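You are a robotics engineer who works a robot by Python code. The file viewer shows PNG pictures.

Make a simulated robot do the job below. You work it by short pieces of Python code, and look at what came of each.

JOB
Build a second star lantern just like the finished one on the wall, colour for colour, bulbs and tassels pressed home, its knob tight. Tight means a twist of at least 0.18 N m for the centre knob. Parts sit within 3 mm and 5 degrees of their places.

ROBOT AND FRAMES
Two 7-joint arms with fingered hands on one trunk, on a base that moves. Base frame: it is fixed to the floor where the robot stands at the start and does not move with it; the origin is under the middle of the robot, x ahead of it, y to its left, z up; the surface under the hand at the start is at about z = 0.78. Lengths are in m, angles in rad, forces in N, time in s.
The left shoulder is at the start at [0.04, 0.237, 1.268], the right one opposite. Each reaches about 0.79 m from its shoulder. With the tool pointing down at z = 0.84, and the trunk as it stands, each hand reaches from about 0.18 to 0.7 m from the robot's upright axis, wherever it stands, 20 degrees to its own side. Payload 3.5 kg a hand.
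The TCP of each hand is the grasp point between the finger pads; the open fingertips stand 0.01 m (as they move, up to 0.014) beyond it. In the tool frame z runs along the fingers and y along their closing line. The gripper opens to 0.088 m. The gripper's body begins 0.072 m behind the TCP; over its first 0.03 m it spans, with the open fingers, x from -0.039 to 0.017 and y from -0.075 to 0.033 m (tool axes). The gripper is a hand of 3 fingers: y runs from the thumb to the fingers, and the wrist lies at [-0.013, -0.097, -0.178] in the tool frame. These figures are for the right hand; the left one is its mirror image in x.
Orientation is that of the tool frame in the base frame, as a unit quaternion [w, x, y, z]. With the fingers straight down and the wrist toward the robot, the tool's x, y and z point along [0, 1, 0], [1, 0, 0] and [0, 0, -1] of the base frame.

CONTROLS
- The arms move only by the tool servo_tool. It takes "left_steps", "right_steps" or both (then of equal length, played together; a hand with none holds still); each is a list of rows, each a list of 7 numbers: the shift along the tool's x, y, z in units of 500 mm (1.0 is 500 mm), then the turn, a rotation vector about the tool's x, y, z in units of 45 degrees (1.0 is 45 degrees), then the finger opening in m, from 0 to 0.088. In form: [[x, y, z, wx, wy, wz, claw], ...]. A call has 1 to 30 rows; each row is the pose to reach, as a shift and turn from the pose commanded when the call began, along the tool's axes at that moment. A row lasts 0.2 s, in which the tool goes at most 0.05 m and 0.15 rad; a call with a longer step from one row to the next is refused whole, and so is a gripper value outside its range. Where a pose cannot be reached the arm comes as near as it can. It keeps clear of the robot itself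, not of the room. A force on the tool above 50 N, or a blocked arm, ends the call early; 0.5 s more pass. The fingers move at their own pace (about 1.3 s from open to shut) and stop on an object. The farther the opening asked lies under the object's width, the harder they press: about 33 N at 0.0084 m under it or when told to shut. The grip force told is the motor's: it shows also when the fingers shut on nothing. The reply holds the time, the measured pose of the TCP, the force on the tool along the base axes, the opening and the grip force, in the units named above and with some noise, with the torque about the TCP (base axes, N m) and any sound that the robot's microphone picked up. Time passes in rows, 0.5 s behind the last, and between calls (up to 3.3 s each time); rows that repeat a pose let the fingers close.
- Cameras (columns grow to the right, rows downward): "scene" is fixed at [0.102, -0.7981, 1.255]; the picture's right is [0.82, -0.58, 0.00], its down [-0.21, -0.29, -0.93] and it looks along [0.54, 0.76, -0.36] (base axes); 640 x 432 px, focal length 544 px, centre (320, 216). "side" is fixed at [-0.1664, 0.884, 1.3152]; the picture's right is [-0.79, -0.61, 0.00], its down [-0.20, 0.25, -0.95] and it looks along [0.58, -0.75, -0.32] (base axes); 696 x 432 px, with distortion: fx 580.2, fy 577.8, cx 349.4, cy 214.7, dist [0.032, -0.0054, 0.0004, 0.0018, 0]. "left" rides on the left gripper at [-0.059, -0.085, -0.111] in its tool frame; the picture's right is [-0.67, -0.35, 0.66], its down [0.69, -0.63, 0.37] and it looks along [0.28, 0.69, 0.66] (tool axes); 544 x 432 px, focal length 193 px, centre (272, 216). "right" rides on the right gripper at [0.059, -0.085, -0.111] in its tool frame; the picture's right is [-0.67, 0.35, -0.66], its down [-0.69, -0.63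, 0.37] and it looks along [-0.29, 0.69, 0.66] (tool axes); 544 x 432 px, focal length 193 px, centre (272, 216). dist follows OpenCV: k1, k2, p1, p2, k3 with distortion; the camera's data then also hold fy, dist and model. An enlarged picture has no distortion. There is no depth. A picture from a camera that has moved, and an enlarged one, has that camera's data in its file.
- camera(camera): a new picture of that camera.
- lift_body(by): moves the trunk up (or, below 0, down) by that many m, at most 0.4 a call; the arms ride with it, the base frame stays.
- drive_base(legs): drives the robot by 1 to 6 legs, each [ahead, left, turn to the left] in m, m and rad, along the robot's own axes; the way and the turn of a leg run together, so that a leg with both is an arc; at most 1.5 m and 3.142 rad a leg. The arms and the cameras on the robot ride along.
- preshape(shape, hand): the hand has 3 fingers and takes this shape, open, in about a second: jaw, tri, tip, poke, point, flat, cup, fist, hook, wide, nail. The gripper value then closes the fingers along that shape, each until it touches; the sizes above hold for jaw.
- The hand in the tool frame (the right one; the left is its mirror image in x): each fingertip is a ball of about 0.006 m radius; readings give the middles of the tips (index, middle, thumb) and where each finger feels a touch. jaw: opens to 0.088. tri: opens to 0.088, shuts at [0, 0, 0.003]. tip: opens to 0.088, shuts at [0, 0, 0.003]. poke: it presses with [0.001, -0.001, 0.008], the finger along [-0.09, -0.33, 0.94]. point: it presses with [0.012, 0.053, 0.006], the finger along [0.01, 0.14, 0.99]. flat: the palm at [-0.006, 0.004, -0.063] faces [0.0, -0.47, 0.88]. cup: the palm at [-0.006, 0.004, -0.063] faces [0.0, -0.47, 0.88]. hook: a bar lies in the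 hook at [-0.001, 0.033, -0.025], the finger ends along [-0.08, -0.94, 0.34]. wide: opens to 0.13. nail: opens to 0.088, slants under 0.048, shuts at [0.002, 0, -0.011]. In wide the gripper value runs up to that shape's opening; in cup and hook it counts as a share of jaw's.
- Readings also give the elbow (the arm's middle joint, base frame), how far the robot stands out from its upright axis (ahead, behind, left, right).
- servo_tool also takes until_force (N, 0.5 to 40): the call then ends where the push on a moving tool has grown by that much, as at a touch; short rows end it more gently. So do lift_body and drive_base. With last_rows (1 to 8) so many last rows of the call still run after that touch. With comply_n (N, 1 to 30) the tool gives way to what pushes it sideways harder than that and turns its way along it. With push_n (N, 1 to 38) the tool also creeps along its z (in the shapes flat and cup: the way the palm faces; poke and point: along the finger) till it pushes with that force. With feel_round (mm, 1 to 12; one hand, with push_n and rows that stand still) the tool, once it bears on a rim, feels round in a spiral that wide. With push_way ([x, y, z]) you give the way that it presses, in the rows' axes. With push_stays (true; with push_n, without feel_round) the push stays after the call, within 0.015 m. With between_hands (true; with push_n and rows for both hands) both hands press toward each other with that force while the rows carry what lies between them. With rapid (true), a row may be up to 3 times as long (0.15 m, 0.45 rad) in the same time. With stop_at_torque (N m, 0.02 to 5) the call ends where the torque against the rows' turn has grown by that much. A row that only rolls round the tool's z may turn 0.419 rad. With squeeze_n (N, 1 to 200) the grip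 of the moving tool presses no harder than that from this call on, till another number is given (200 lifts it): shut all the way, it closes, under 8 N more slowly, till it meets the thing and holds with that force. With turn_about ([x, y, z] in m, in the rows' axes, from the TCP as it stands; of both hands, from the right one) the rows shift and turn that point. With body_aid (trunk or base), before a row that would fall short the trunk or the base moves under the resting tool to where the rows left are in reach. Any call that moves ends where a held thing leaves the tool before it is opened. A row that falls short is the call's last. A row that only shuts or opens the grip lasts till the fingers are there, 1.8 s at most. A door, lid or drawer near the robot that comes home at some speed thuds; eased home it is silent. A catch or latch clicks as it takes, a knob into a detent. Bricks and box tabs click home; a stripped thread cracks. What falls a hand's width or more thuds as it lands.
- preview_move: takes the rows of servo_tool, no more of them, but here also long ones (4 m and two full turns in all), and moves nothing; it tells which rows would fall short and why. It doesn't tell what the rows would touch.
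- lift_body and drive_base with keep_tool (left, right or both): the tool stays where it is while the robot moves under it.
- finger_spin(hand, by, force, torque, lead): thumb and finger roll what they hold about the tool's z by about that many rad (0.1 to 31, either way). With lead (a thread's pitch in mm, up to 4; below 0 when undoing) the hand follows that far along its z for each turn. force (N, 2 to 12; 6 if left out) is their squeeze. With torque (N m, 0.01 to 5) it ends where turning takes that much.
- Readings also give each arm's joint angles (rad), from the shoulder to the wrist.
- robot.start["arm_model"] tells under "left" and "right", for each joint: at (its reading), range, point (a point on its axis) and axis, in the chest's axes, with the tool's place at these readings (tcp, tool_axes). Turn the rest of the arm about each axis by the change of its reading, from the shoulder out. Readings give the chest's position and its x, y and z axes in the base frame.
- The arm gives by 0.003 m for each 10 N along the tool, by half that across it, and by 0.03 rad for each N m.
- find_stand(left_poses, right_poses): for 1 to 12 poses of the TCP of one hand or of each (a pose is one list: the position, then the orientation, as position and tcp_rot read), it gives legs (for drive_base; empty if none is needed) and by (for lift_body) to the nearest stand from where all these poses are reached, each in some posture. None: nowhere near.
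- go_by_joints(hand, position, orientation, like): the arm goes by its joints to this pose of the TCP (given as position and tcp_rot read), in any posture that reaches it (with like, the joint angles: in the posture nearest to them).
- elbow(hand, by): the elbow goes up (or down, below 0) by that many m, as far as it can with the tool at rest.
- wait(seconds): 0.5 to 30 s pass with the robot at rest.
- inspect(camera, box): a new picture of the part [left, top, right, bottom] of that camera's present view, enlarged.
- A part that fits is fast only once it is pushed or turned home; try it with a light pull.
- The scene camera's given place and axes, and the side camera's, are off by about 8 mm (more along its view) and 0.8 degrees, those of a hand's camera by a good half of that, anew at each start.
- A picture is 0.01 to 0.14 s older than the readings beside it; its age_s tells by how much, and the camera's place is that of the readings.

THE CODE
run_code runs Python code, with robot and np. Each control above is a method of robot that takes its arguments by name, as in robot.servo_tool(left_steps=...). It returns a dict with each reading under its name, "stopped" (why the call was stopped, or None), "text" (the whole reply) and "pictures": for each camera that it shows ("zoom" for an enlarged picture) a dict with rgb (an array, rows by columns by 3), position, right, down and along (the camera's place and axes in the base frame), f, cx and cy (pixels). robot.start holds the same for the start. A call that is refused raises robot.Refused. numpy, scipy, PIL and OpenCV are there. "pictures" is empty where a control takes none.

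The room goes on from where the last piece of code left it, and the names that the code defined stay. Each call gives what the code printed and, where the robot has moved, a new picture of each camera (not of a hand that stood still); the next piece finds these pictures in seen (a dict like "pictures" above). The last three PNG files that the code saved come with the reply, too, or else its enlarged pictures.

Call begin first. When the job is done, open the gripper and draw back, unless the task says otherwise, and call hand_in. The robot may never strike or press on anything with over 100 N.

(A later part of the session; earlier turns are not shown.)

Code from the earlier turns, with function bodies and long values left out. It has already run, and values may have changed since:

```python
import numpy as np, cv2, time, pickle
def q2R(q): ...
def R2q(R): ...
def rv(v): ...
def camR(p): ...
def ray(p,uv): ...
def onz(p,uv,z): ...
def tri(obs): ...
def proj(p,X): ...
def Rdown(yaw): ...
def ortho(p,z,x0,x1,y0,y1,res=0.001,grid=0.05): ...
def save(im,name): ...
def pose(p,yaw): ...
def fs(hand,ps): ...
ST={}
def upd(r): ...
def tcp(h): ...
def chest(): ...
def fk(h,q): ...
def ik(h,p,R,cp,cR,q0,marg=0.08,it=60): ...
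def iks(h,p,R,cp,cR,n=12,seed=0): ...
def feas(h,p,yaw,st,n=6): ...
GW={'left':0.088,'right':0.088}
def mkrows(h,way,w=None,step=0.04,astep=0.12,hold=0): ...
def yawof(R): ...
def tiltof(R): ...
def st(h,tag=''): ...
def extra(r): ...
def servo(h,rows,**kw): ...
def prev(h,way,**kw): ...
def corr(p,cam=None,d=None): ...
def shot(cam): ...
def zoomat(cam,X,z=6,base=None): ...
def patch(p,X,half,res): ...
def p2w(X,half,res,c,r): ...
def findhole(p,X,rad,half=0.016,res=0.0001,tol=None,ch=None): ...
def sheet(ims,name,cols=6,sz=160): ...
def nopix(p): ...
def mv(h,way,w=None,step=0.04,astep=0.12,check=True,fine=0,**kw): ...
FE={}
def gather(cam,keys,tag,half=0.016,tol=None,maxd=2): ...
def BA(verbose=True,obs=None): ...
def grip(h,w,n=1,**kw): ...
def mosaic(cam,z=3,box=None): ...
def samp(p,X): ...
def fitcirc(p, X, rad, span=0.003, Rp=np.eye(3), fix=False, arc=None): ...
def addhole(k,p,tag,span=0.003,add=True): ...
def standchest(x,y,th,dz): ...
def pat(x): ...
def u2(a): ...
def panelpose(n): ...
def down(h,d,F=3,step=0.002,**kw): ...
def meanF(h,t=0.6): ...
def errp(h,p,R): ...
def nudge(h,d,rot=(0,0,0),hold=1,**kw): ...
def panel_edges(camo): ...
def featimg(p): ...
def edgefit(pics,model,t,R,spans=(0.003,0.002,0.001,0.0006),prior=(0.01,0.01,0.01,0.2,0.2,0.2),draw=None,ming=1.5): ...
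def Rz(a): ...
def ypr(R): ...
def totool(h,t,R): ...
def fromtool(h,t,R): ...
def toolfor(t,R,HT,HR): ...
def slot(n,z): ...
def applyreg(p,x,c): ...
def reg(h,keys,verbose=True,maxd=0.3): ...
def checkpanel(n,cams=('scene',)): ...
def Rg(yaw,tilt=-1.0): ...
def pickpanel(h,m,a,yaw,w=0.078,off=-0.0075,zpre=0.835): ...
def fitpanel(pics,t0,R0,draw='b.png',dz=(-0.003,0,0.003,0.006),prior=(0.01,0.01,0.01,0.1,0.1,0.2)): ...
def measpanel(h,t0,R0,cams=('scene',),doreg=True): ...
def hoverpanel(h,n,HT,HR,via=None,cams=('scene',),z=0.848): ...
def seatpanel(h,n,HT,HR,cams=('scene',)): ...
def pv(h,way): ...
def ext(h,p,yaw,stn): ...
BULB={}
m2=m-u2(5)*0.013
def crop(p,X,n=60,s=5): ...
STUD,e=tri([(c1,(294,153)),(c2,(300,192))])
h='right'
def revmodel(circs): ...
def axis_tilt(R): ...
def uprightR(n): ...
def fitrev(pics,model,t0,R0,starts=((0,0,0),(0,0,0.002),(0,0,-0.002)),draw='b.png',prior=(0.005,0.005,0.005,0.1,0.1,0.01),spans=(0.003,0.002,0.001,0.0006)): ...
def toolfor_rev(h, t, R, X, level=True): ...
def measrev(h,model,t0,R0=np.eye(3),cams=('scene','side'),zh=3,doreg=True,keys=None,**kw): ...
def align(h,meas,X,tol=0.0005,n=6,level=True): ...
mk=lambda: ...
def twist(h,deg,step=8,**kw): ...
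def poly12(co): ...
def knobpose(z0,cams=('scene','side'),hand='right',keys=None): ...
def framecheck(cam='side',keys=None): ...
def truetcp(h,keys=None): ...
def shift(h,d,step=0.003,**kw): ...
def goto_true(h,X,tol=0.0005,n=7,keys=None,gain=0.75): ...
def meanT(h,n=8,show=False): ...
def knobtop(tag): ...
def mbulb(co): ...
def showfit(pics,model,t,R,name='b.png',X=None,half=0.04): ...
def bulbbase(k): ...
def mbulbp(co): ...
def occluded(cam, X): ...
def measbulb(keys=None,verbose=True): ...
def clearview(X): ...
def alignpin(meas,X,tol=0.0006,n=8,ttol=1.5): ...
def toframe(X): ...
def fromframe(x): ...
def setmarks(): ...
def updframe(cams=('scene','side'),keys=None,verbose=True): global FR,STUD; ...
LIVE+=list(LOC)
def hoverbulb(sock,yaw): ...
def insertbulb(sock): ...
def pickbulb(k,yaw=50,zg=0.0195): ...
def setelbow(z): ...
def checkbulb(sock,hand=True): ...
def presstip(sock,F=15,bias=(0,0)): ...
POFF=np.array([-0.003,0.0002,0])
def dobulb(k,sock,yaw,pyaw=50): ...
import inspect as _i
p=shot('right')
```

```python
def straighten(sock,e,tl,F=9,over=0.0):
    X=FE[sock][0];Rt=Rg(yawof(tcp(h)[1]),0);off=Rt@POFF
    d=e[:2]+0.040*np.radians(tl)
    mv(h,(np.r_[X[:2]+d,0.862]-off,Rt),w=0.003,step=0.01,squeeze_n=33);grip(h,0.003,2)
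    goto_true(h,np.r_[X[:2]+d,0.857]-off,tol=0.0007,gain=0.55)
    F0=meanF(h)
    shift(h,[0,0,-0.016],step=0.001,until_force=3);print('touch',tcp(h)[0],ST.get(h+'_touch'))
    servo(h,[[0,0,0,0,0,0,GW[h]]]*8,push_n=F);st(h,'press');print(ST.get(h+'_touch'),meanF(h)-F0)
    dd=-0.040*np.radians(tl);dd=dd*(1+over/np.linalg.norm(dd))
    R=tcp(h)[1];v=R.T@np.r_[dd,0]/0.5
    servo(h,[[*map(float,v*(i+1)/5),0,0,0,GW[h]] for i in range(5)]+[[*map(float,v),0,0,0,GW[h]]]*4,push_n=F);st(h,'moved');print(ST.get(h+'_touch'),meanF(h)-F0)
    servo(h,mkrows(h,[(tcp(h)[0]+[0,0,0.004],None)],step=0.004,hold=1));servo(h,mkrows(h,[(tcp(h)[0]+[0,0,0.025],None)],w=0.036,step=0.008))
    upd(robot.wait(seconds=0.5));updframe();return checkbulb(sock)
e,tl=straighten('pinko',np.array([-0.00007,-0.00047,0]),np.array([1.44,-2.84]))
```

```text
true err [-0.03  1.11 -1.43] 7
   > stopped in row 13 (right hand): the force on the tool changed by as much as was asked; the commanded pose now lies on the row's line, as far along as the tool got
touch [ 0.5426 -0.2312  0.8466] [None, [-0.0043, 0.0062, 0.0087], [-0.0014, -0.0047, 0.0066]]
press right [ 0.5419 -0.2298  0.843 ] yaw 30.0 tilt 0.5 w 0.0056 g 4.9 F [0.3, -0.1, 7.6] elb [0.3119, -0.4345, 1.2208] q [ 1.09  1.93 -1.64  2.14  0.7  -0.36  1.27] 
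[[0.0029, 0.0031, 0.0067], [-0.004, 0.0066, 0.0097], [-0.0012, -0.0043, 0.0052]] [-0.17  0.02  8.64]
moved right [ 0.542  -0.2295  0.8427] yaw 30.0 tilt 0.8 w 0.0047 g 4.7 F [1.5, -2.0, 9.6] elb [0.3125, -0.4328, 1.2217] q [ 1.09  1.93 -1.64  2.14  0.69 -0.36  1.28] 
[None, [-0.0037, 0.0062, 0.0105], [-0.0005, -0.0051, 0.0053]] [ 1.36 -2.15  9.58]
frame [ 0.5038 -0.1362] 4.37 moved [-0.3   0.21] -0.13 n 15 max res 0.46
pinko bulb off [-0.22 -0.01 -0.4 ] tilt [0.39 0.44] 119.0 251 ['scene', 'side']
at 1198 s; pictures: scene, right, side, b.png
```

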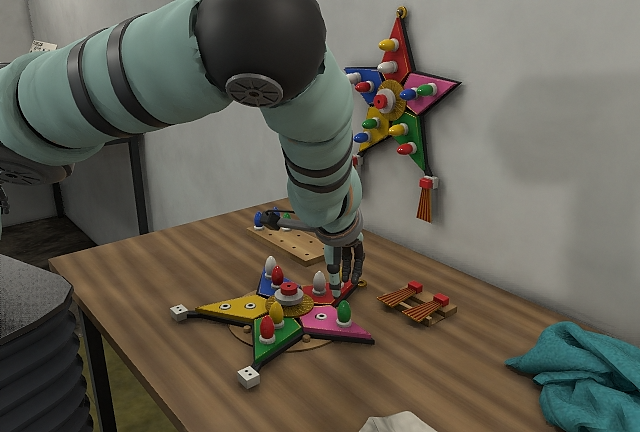

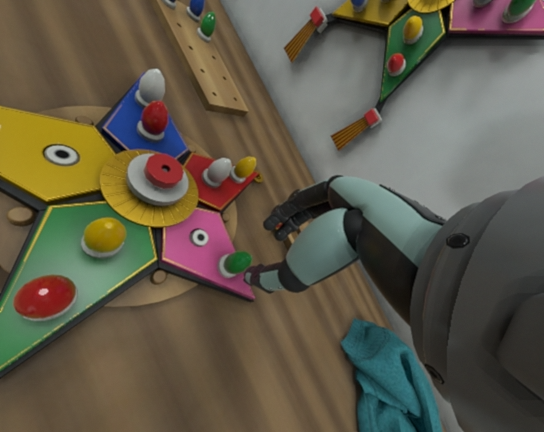

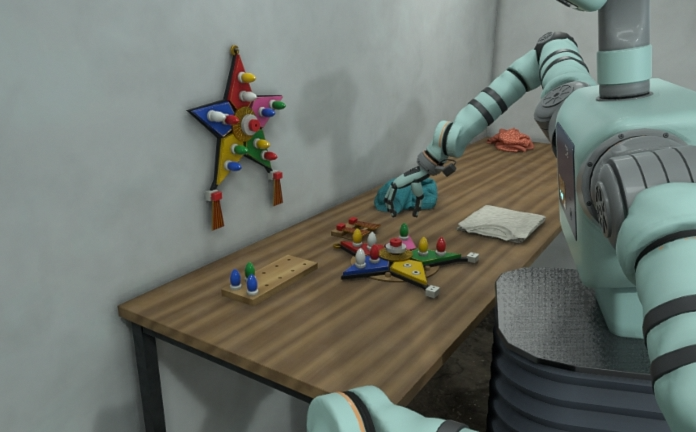

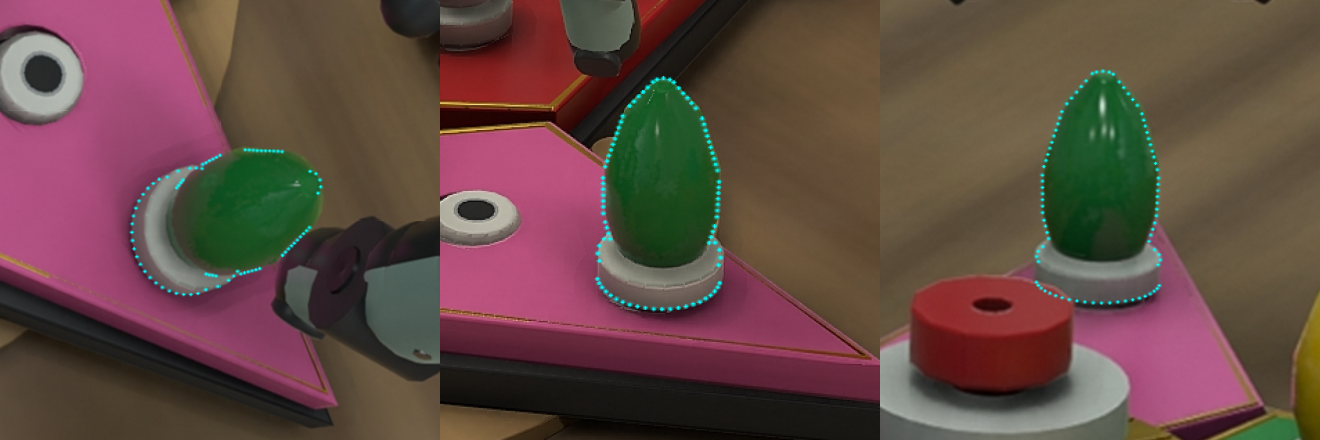

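```python
def dobulb(k,sock,yaw,pyaw=50):
    if not pickbulb(k,pyaw): print('PICK FAILED');return False
    hoverbulb(sock,yaw)
    if not insertbulb(sock): print('INSERT FAILED');return False
    e,tl=presstip(sock)
    if np.hypot(*tl)>1.8 and e[2]<0.001: e,tl=straighten(sock,e,tl)
    save(zoomat('side',np.r_[STUD[:2],0.81],4)['rgb'],'a.png')
    return np.hypot(*tl)<2.2 and e[2]<0.0006
print(dobulb('greenF','yeli',58))
```

```text
greenF seen off [-0.1  1.   0.2] 52.0 83
shut right [0.672  0.147  0.8131] yaw 49.7 tilt 0.4 w 0.0114 g 10.3 F [-0.3, -0.2, -0.1] elb [0.47, -0.168, 1.0914] q [ 1.4   0.76 -1.45  1.13  1.48 -0.71  0.59] 
[[0.006, 0.0083, 0.0023], [-0.0066, 0.0101, 0.0045], [0.0001, -0.0095, 0.0027]]
hover right [ 0.45   -0.1038  0.8389] yaw 57.7 tilt 0.3 w 0.0123 g 12.0 F [0.4, 0.2, -0.9] elb [0.353, -0.4188, 1.187] q [ 1.02  1.76 -1.48  2.4   0.73 -0.53  1.06] 
   e [0.24 1.11 5.77] tilt [0.39 0.98]
   e [-0.02 -0.51 -0.04] tilt [0.99 1.35]
   > stopped in row 10 (right hand): the force on the tool changed by as much as was asked; the commanded pose now lies on the row's line, as far along as the tool got
bulb base [ 0.4509 -0.1037  0.8076] tilt [2.25 0.77] 107.0 260 ['scene', 'side'] in hand [-1.1 -0.5 18. ]
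   depth [-0.35 -0.15 -2.61]
push right [ 0.4497 -0.1035  0.8229] yaw 57.8 tilt 0.3 w 0.0125 g 12.5 F [0.1, 0.2, 6.7] elb [0.3575, -0.4153, 1.1783] q [ 0.97  1.73 -1.47  2.38  0.65 -0.53  1.11] 
bulb base [ 0.4507 -0.1033  0.8057] tilt [-0.19  1.52] 106.0 248 ['scene', 'side'] in hand [-0.6 -0.1 17.1]
frame [ 0.5038 -0.1362] 4.38 moved [0.01 0.02] 0.01 n 12 max res 0.3
yeli bulb off [-0.01  0.    4.41] tilt [0.38 1.12] 110.0 253 ['scene', 'side']
true err [ 0.12 -0.09  0.46] 4
   > stopped in row 10 (right hand): the force on the tool changed by as much as was asked; the commanded pose now lies on the row's line, as far along as the tool got
touch [ 0.4493 -0.1017  0.8493] [None, [-0.0034, 0.0064, 0.0097], [-0.0007, -0.0057, 0.0059]]
   > heard: snap
press right [ 0.4473 -0.1007  0.8421] yaw 57.8 tilt 0.0 w 0.0063 g 5.2 F [2.1, -0.9, 15.2] elb [0.3492, -0.4202, 1.1867] q [ 1.    1.76 -1.46  2.41  0.74 -0.53  1.06] 
[None, [-0.0044, 0.0071, 0.0091], [-0.0013, -0.0052, 0.0041]] [1.02, -0.17, 10.5]
frame [ 0.5037 -0.1363] 4.44 moved [-0.11 -0.08] 0.05 n 12 max res 0.3
yeli bulb off [-0.34  0.03 -0.34] tilt [0.84 0.31] 118.0 251 ['scene', 'side']
True
at 1240 s; pictures: scene, right, side, b.png, a.png
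```

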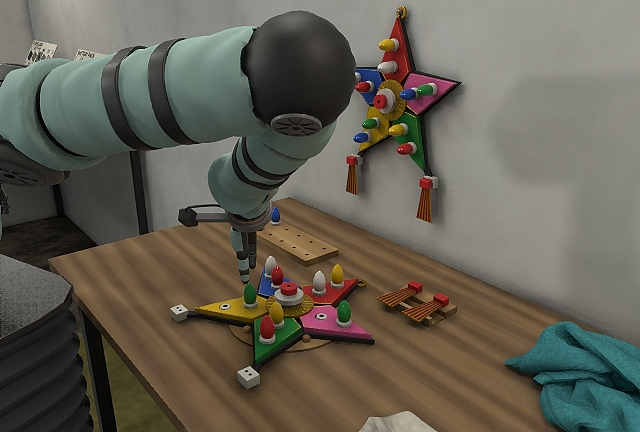

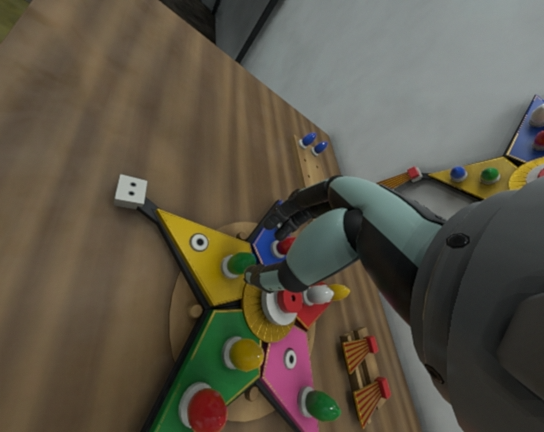

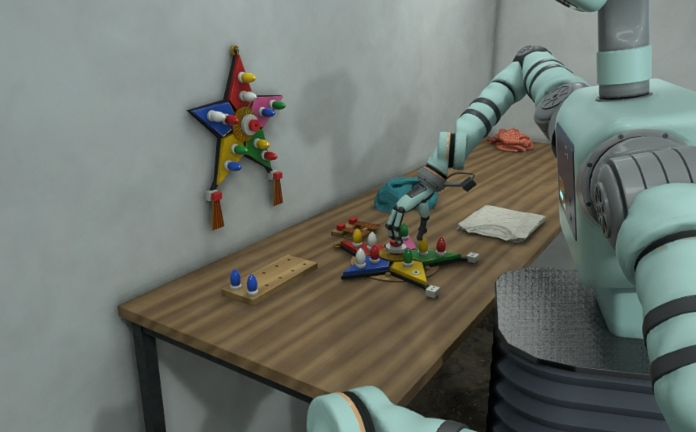

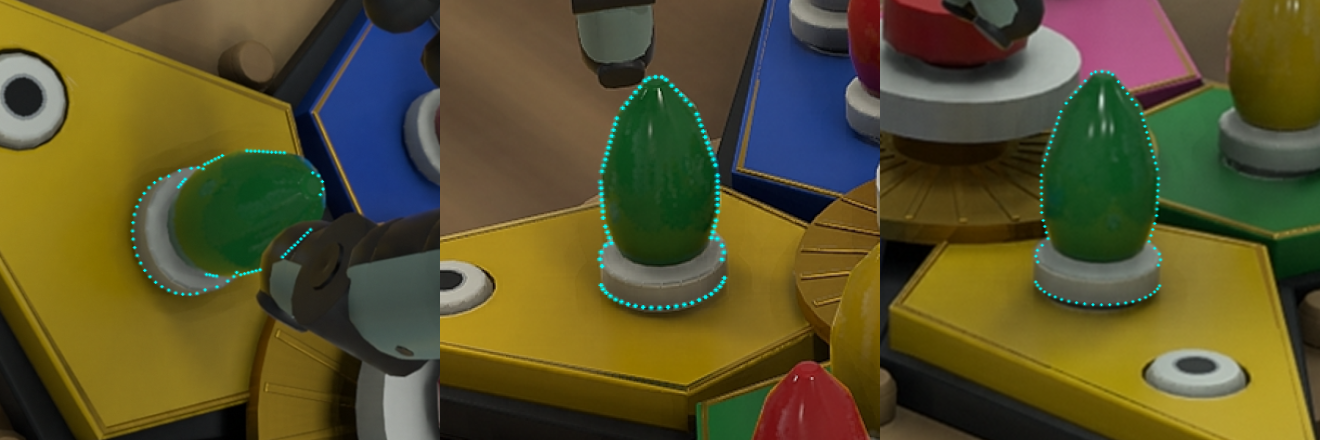

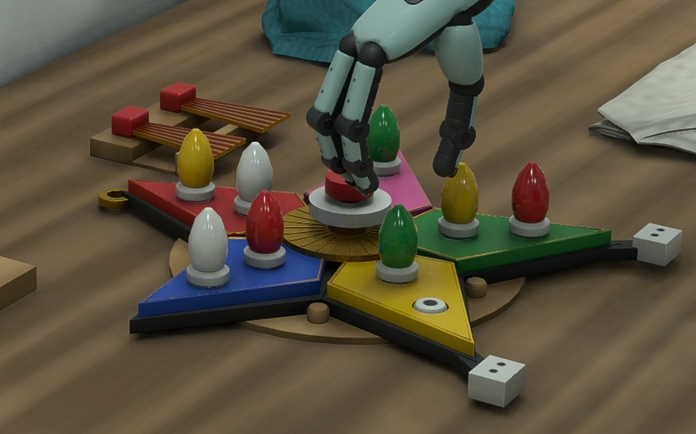

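```python
print(dobulb('blueN','pinki',25))
```

```text
blueN seen off [0.1 1.5 0.2] 51.0 84
shut right [0.6248 0.1852 0.8143] yaw 50.1 tilt 0.6 w 0.0154 g 9.0 F [-0.1, -0.2, 0.4] elb [0.4679, -0.153, 1.0784] q [ 1.38  0.71 -1.41  1.26  1.28 -0.81  0.86] 
[[0.0059, 0.0091, 0.0027], [-0.0052, 0.01, 0.0029], [0.0002, -0.0094, 0.0022]]
hover right [ 0.5287 -0.1945  0.8406] yaw 24.9 tilt 0.2 w 0.0145 g 11.7 F [-0.1, 0.1, -0.3] elb [0.3285, -0.4291, 1.2085] q [ 0.95  1.87 -1.46  2.25  0.65 -0.6   1.56] 
   e [ 1.61 -1.94  6.08] tilt [2.17 1.77]
   e [0.15 0.48 0.27] tilt [-0.59 -0.44]
   > stopped in row 12 (right hand): the force on the tool changed by as much as was asked; the commanded pose now lies on the row's line, as far along as the tool got
bulb base [ 0.5273 -0.1936  0.8071] tilt [-0.33 -1.57] 88.0 248 ['scene', 'side'] in hand [-1.8 -0.  21.7]
   depth [-0.04  0.28 -3.09]
push right [ 0.5265 -0.1938  0.8252] yaw 24.8 tilt 2.8 w 0.015 g 11.9 F [-1.7, 0.5, 4.2] elb [0.3316, -0.4293, 1.2001] q [ 0.88  1.84 -1.46  2.24  0.4  -0.59  1.77] 
bulb base [ 0.5271 -0.1942  0.8056] tilt [-0.1   0.13] 92.0 246 ['scene', 'side'] in hand [-0.2  0.2 18.9]
frame [ 0.5037 -0.1363] 4.44 moved [0.01 0.02] 0.01 n 12 max res 0.29
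pinki bulb off [-0.52 -0.5   4.43] tilt [-0.86 -2.16] 137.0 249 ['scene', 'side']
true err [ 0.38 -0.9   0.06] 7
   > stopped in row 11 (right hand): the force on the tool changed by as much as was asked; the commanded pose now lies on the row's line, as far along as the tool got
touch [ 0.5267 -0.191   0.848 ] [None, [-0.0046, 0.0064, 0.0091], [-0.0018, -0.0048, 0.006]]
   > heard: snap
press right [ 0.5258 -0.1894  0.8408] yaw 25.1 tilt 0.6 w 0.0059 g 4.5 F [-0.5, 0.5, 13.0] elb [0.3282, -0.4296, 1.2059] q [ 0.91  1.87 -1.42  2.26  0.62 -0.62  1.6 ] 
[None, [-0.0054, 0.0062, 0.0082], [-0.0024, -0.0055, 0.0035]] [-0.14, 0.34, 11.17]
frame [ 0.5037 -0.1364] 4.42 moved [ 0.01 -0.12] -0.02 n 12 max res 0.29
pinki bulb off [-0.2  -0.21 -0.11] tilt [ 0.33 -0.74] 100.0 233 ['scene', 'side']
True
at 1288 s; pictures: scene, right, side, b.png, a.png
```

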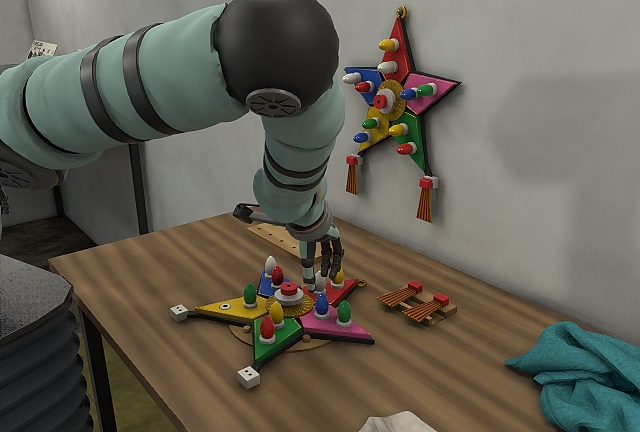

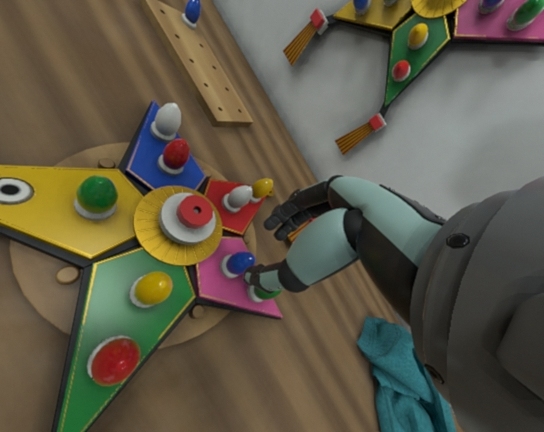

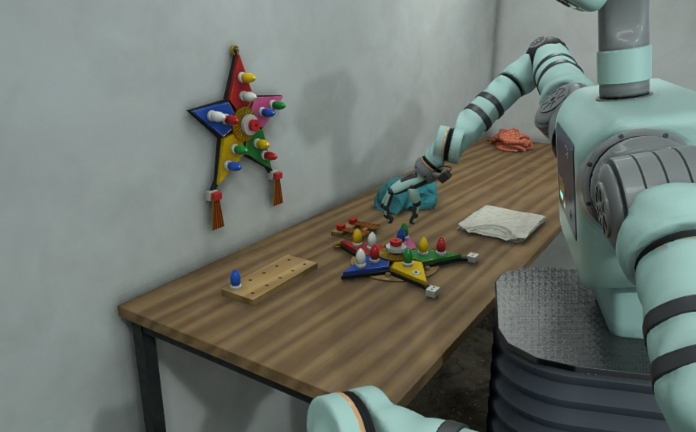

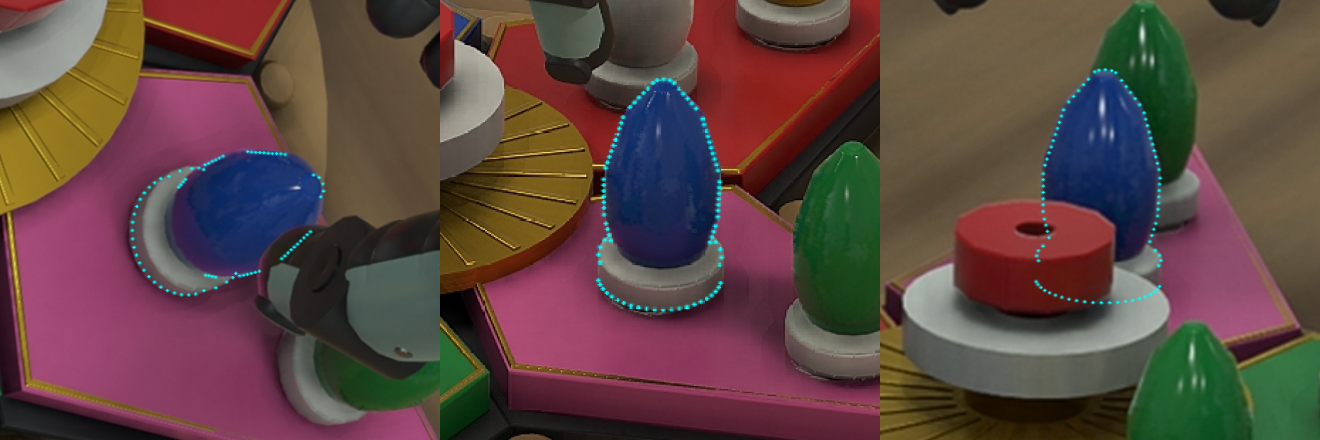

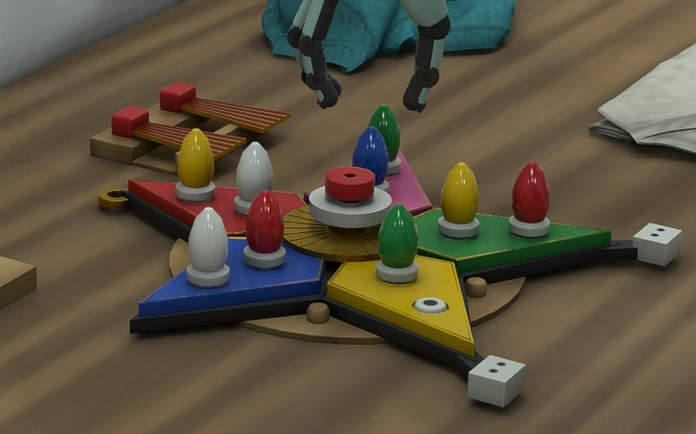

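```python
print(LIVE); X=FE['yelo'][0]; print(X)
print([ (j['range']) for j in robot.start['arm_model']['right']['joints']] if 'joints' in robot.start['arm_model']['right'] else robot.start['arm_model']['right'])
for yaw in (45,58,70):
    r=pv(h,[([X[0],X[1],0.89],Rg(yaw,0)),([X[0],X[1],0.82],Rg(yaw,0))])
    print(yaw,r if not isinstance(r,dict) else r.get('text'))
```

```text
['yelo', 'L1', 'L2', 'R1', 'R2', 'ktop']
[ 0.4167 -0.083   0.8012]
{'at': [0.40561, -0.18099, 0.09477, 2.26596, 0.78016, -2.51293, 0.87598], 'range': [[-1.15192, 2.96706], [-0.40143, 2.56563], [-2.56563, 2.56563], [0.03491, 2.51327], [-2.86234, 2.86234], [-2.86234, 2.86234], [-3.00197, 3.00197]], 'point': [[0.037, -0.1735, 0.001], [0.0449, -0.2404, 0.0026], [0.0767, -0.2222, -0.08], [0.1778, -0.179, -0.2622], [0.2476, -0.1842, -0.1966], [0.3428, -0.2057, -0.0285], [0.3777, -0.2057, -0.0709]], 'axis': [[-0.0007, -0.9555, 0.2952], [-0.918, -0.1165, -0.3791], [0.3519, 0.2015, -0.9141], [0.0952, -0.9792, -0.1792], [0.4896, -0.1107, 0.8649], [0.8314, -0.5544, 0.0367], [0.6358, 0.0003, -0.7719]], 'slides': [False, False, False, False, False, False, False], 'tcp': [0.4472, -0.193, -0.2019], 'tool_axes': [[0.0, 1.0, 0.0003], [0.9991, 0.0, 0.0432], [0.0432, 0.0003, -0.9991]]}
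3 right hand would fall short: row 2, 3 (row 2: joint 4 at its end (1 is at the shoulder); short by 0.04 m and 0.087 rad; another posture of the arm reaches the last pose; with body_aid the robot looks for a place from which the rows are in reach)
45 None
3 right hand would fall short: row 2 (row 2: joint 4 at its end (1 is at the shoulder); short by 0.011 m and 0.035 rad; another posture of the arm reaches the last pose; with body_aid the robot looks for a place from which the rows are in reach)
58 None
3 every row is in reach
70 None
at 1288 s; pictures: scene, side
```

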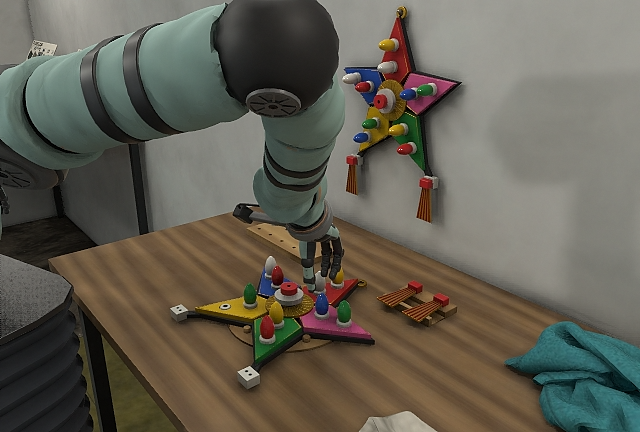

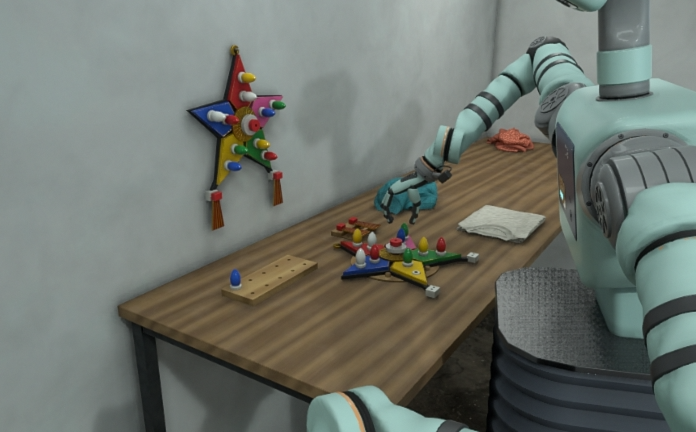

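```python
ok=pickbulb('blueF',50);print(ok)
if ok:
    p,R=tcp(h);mv(h,([p[0]-0.01,p[1]-0.01,0.86],R),step=0.01)
    r=upd(robot.lift_body(by=0.04));extra(r);st(h,'lifted');st('left')
    hoverbulb('yelo',72)
```

```text
blueF seen off [1.6 0.3 0.3] 50.0 84
shut right [0.6704 0.1885 0.8127] yaw 50.2 tilt 0.6 w 0.0132 g 11.8 F [-0.3, -0.9, 0.5] elb [0.4595, -0.1274, 1.0701] q [ 1.37  0.61 -1.33  0.97  1.46 -0.78  0.53] 
[[0.0062, 0.0092, 0.0029], [-0.0043, 0.0088, 0.0027], [-0.0003, -0.0097, 0.0031]]
True
lifted right [0.6616 0.1785 0.8987] yaw 49.7 tilt 0.3 w 0.0133 g 11.6 F [0.3, -0.2, 0.0] elb [0.4429, -0.1419, 1.0883] q [ 1.21  0.58 -0.91  1.05  1.31 -1.1   0.54] 
 left [0.1609 0.6212 0.8202] yaw 59.9 tilt 0.5 w 0.0729 g 0.0 F [0.6, 0.4, 0.7] elb [-0.1753, 0.4595, 1.0041] q [-0.05  0.98  0.02  1.89  0.88 -1.42  1.33] 
hover right [ 0.4152 -0.0835  0.8406] yaw 72.1 tilt 0.2 w 0.0138 g 12.4 F [-0.2, -0.2, -0.2] elb [0.325, -0.4369, 1.1326] q [ 0.32  1.48 -0.78  2.3   1.11 -0.67  0.42]
at 1308 s; pictures: scene, right, left, side, 6769_zoom.png
```

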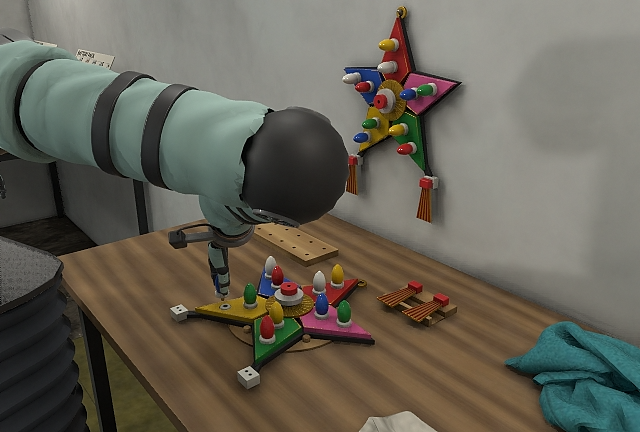

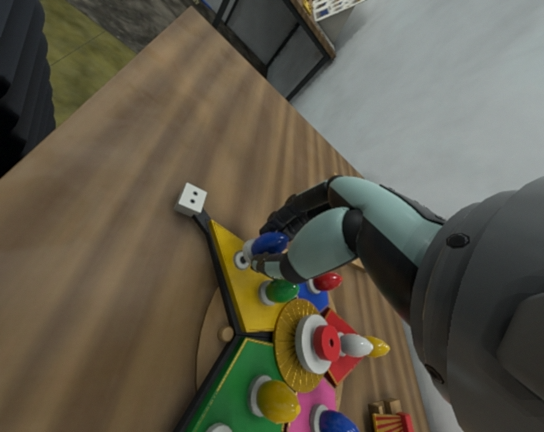

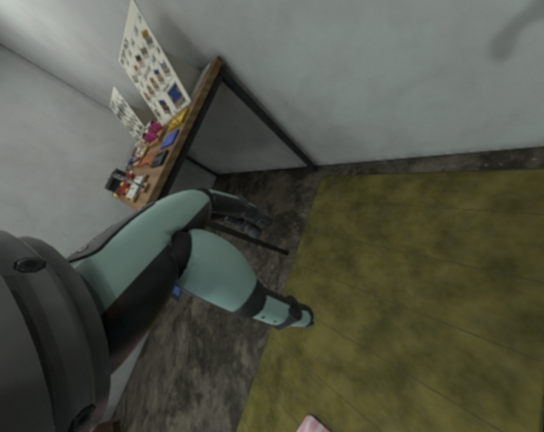

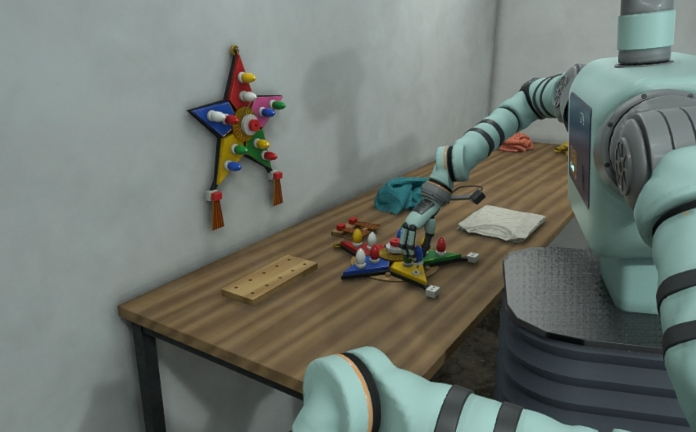

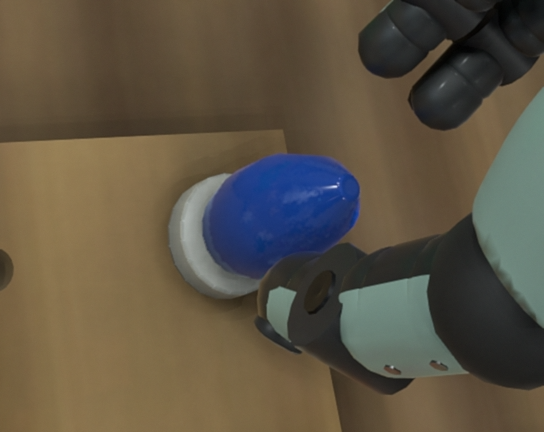

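```python
sock='yelo'
ok=insertbulb(sock);print(ok)
if ok:
    e,tl=presstip(sock)
    if np.hypot(*tl)>1.8 and e[2]<0.001: e,tl=straighten(sock,e,tl)
save(zoomat('side',np.r_[STUD[:2],0.81],4)['rgb'],'a.png')
```

```text
e [-3.67  0.31  8.62] tilt [0.44 1.44]
   e [-0.06  1.   -0.51] tilt [0.4  1.25]
   e [-0.13  1.17 -0.54] tilt [0.53 0.96]
   e [-0.34 -0.34 -0.14] tilt [0.38 1.26]
   > stopped in row 11 (right hand): the force on the tool changed by as much as was asked; the commanded pose now lies on the row's line, as far along as the tool got
bulb base [ 0.4167 -0.0834  0.8073] tilt [1.28 1.19] 101.0 256 ['scene', 'side'] in hand [ 1.7  0.4 20.2]
   depth [-0.23 -0.66 -2.91]
push right [ 0.4191 -0.0845  0.8228] yaw 72.1 tilt 0.2 w 0.0147 g 12.1 F [-0.7, -1.3, 5.6] elb [0.3264, -0.4335, 1.1198] q [ 0.31  1.43 -0.8   2.25  1.09 -0.66  0.39] 
bulb base [ 0.4166 -0.0829  0.805 ] tilt [ 1.48 -0.1 ] 111.0 245 ['scene', 'side'] in hand [ 2.6  0.6 17.5]
frame [ 0.5037 -0.1364] 4.43 moved [-0.01 -0.01] 0.0 n 9 max res 0.3
yelo bulb off [-0.13 -0.09  3.86] tilt [1.48 1.25] 127.0 254 ['scene', 'side']
True
true err [0.61 0.73 0.59] 7
   > stopped in row 11 (right hand): the force on the tool changed by as much as was asked; the commanded pose now lies on the row's line, as far along as the tool got
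touch [ 0.4133 -0.0847  0.8494] [None, [-0.0052, 0.0045, 0.0089], [-0.0033, -0.005, 0.0064]]
   > heard: snap
press right [ 0.4115 -0.0811  0.8416] yaw 72.2 tilt 0.1 w 0.0029 g 0.1 F [-1.5, 3.5, 13.1] elb [0.3258, -0.4341, 1.1311] q [ 0.32  1.47 -0.78  2.31  1.09 -0.68  0.44] 
[None, [-0.0061, 0.0062, 0.0085], [-0.0018, -0.0062, 0.0052]] [-0.47, 1.59, 12.08]
frame [ 0.5038 -0.1367] 4.71 moved [ 0.12 -0.32] 0.28 n 10 max res 0.32
yelo bulb off [-0.35 -0.31 -0.01] tilt [ 1.79 -2.21] 105.0 246 ['scene', 'side']
true err [-0.22  0.13  0.98] 2
   > stopped in row 14 (right hand): the force on the tool changed by as much as was asked; the commanded pose now lies on the row's line, as far along as the tool got
touch [ 0.4145 -0.0833  0.8474] [None, [-0.004, 0.0054, 0.0102], [-0.0016, -0.0035, 0.0053]]
press right [ 0.4142 -0.0832  0.8421] yaw 71.9 tilt 0.0 w 0.0034 g 0.0 F [-0.9, 1.1, 7.5] elb [0.3269, -0.4362, 1.1333] q [ 0.32  1.48 -0.78  2.31  1.11 -0.67  0.43] 
[None, [-0.0052, 0.006, 0.0087], [-0.002, -0.006, 0.0045]] [-0.42  1.98  7.77]
moved right [ 0.4122 -0.0815  0.8437] yaw 71.9 tilt 0.0 w 0.0032 g 0.1 F [-0.9, -0.9, 8.9] elb [0.3292, -0.4377, 1.1343] q [ 0.32  1.48 -0.78  2.31  1.1  -0.68  0.44] 
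[None, [-0.0045, 0.006, 0.0091], [-0.0013, -0.0059, 0.0052]] [-0.32  1.37  9.43]
frame [ 0.5037 -0.1369] 4.86 moved [-0.1  -0.17] 0.15 n 10 max res 0.43
yelo bulb off [-0.28  0.18 -0.22] tilt [ 0.88 -1.67] 123.0 250 ['scene', 'side']
at 1356 s; pictures: scene, right, side, b.png, a.png
```

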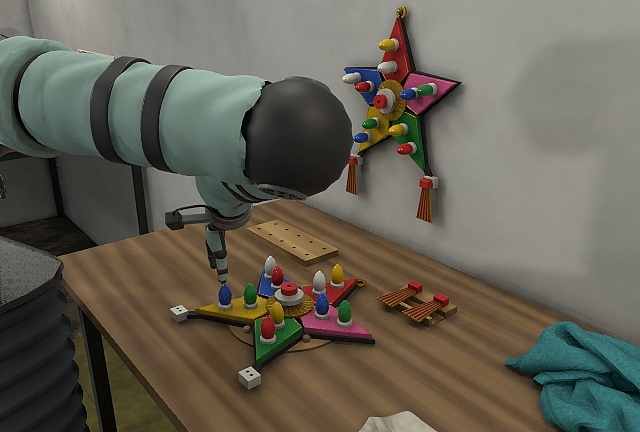

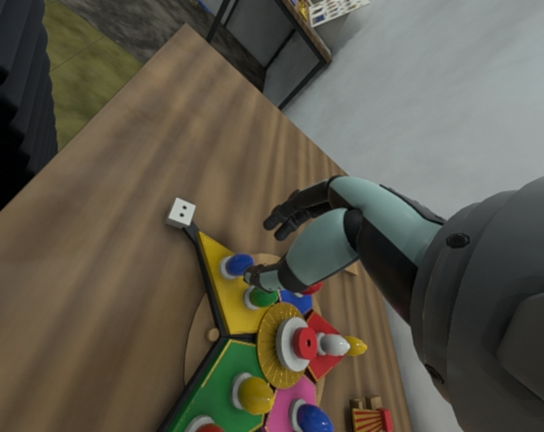

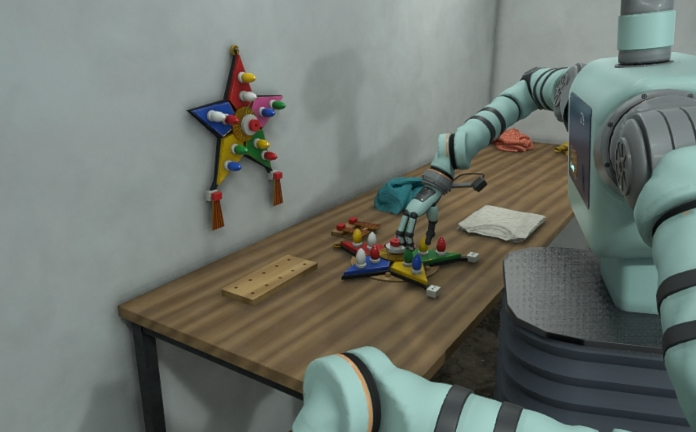

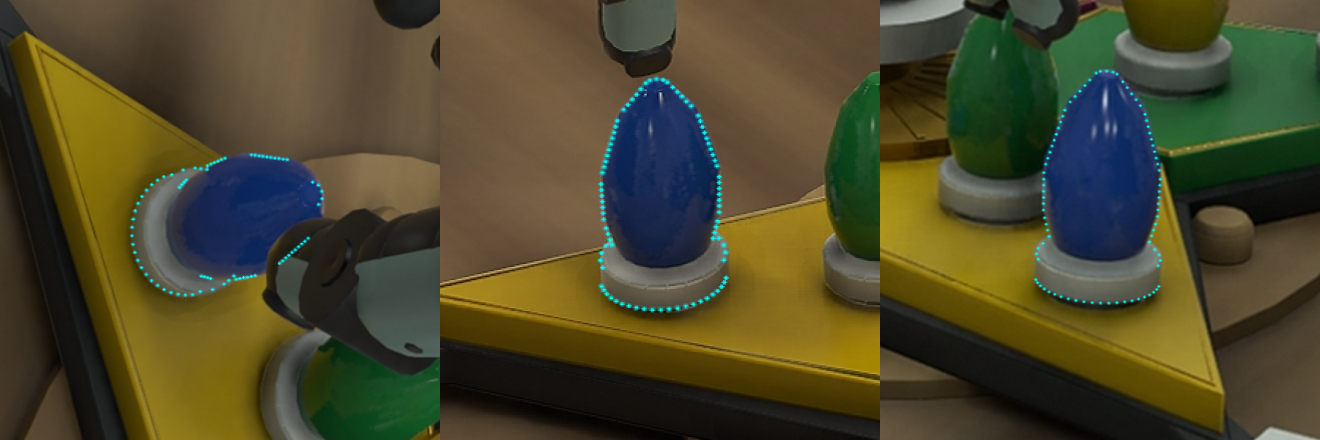

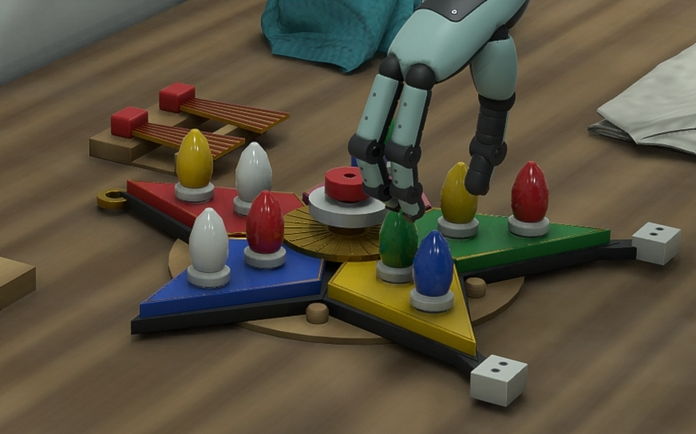

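```python
p,R=tcp(h);mv(h,([p[0],p[1],0.89],R))
mv(h,([0.62,-0.23,0.89],Rg(40,0)),w=0.04);upd(robot.wait(seconds=0.5));st(h)
T0=np.array([0.69,-0.23,0.80])
a=zoomat('scene',T0,6);b=zoomat('side',T0,6);c=zoomat(h,T0,3)
save(np.hstack([a['rgb'],b['rgb']]),'a.png');save(cv2.resize(c['rgb'],None,fx=2,fy=2,interpolation=cv2.INTER_CUBIC),'b.png')
m1=robot.inspect(camera='scene',box=[375,165,482,237])['pictures']['zoom']['rgb']
m2=robot.inspect(camera='side',box=[190,165,306,237])['pictures']['zoom']['rgb']
save(np.hstack([m1,m2]),'c.png')
```

```text
right [ 0.6203 -0.2276  0.8885] yaw 40.2 tilt 0.3 w 0.0391 g 0.0 F [-0.2, 0.6, -0.2] elb [0.3285, -0.4391, 1.188] q [ 0.44  1.65 -0.74  1.7   1.8  -0.56  0.06] 
Traceback (most recent call last):
  File "code115", line 5, in <module>
    save(np.hstack([a['rgb'],b['rgb']]),'a.png');save(cv2.resize(c['rgb'],None,fx=2,fy=2,interpolation=cv2.INTER_CUBIC),'b.png')
         ~~~~~~~~~^^^^^^^^^^^^^^^^^^^^^
ValueError: all the input array dimensions except for the concatenation axis must match exactly, but along dimension 0, the array at index 0 has size 432 and the array at index 1 has size 434
at 1359 s; pictures: scene, right, side, 7046_zoom.png, 7048_zoom.png, 7050_zoom.png
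```

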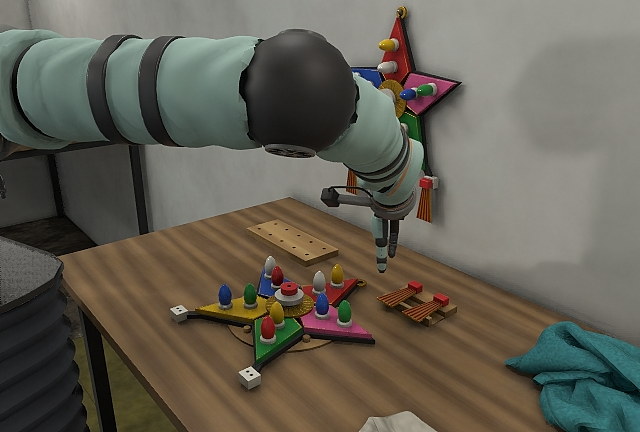

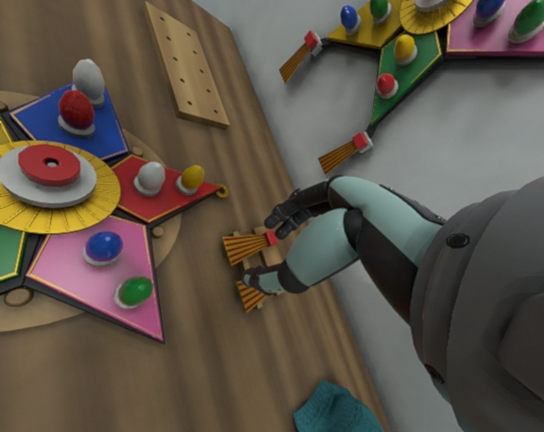

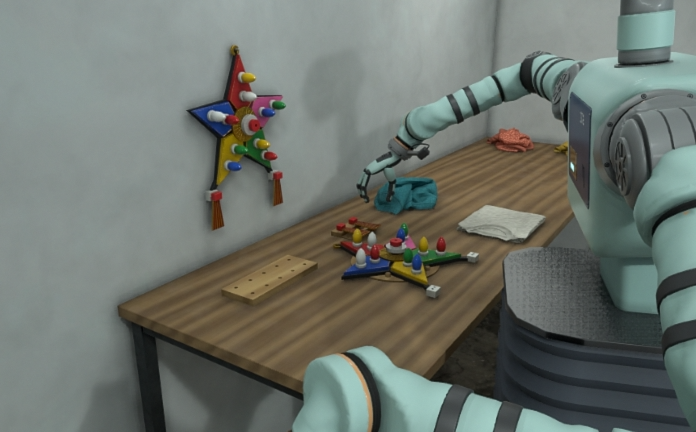

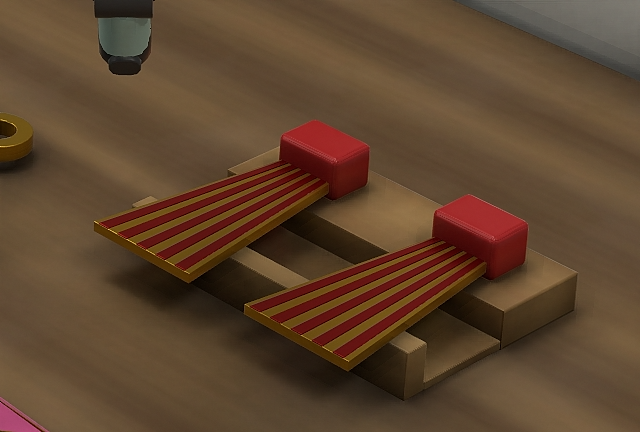

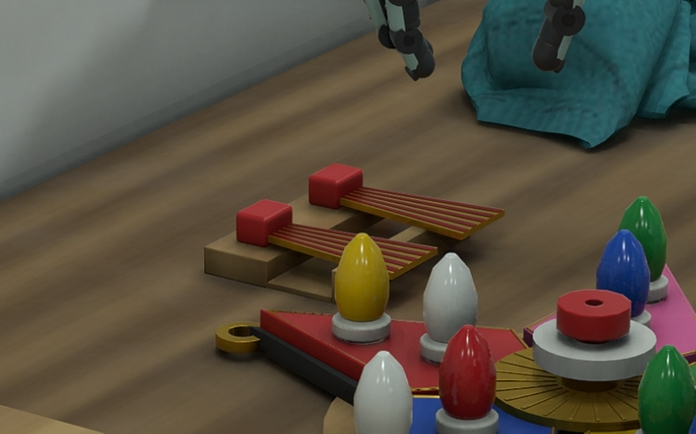

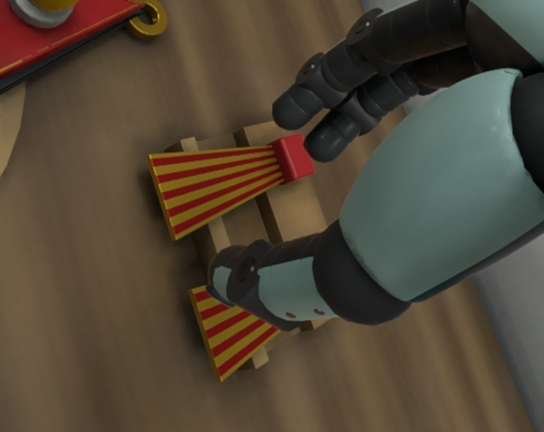

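```python
def hcat(ims):
    H=min(i.shape[0] for i in ims);return np.hstack([i[:H] for i in ims])
for nm,ua,ub in [('1 -x+y',(280,136),(262,218)),('1 +x+y',(317,120),(236,211)),('1 +x-y',(369,146),(267,199)),('1 -x-y',(333,163),(292,205)),('1 end -y',(190,274),(437,249)),
                 ('2 -x+y',(433,211),(333,180)),('2 +x+y',(470,194),(308,175)),('2 +x-y',(528,222),(339,163)),('2 -x-y',(492,241),(363,168)),('2 end -y',(349,361),(505,210)),('2 end +y',(245,305),(468,230))]:
    print(nm,tri([(a,ua),(b,ub)]))
m1=robot.inspect(camera='scene',box=[375,165,482,237])['pictures']['zoom']['rgb']
m2=robot.inspect(camera='side',box=[190,165,306,237])['pictures']['zoom']['rgb']
save(hcat([m1,m2]),'c.png')
ims=[]
for cam in('scene','side'):
    for k in('L1','R1'):
        X=FE[k][0]-[0,0.0045,0.008];q=zoomat(cam,X,6);ims.append(cv2.resize(crop(q,X,100,3)['rgb'],(500,500)))
save(np.vstack([np.hstack(ims[:2]),np.hstack(ims[2:])]),'a.png')
save(robot.inspect(camera='right',box=[265,15,401,180])['pictures']['zoom']['rgb'],'b.png')
```

```text
1 -x+y (array([ 0.7082, -0.1948,  0.8046]), [0.0009254189677283024, 0.0009254189677280577])
1 +x+y (array([ 0.7225, -0.1947,  0.805 ]), [0.00045725155550706265, 0.0004572515555069961])
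1 +x-y (array([ 0.7226, -0.2153,  0.8051]), [0.00016672593399684831, 0.00016672593399658184])
1 -x-y (array([ 0.7087, -0.2156,  0.8047]), [0.0005459743809009028, 0.0005459743809006209])
1 end -y (array([ 0.6428, -0.2293,  0.7968]), [0.0002074913943591468, 0.00020749139435896277])
2 -x+y (array([ 0.7132, -0.2504,  0.8048]), [0.0011156535968327283, 0.0011156535968327593])
2 +x+y (array([ 0.7274, -0.2502,  0.8048]), [0.0003399717471219202, 0.00033997174712185554])
2 +x-y (array([ 0.7271, -0.2714,  0.8053]), [0.00042814252692835973, 0.00042814252692856324])
2 -x-y (array([ 0.7135, -0.2717,  0.805 ]), [0.000527012210777494, 0.0005270122107775599])
2 end -y (array([ 0.6473, -0.2852,  0.7971]), [0.00019144981944919825, 0.0001914498194488829])
2 end +y (array([ 0.6425, -0.2513,  0.7986]), [8.717648816691491e-05, 8.717648816674038e-05])
at 1359 s; pictures: c.png, a.png, b.png
```

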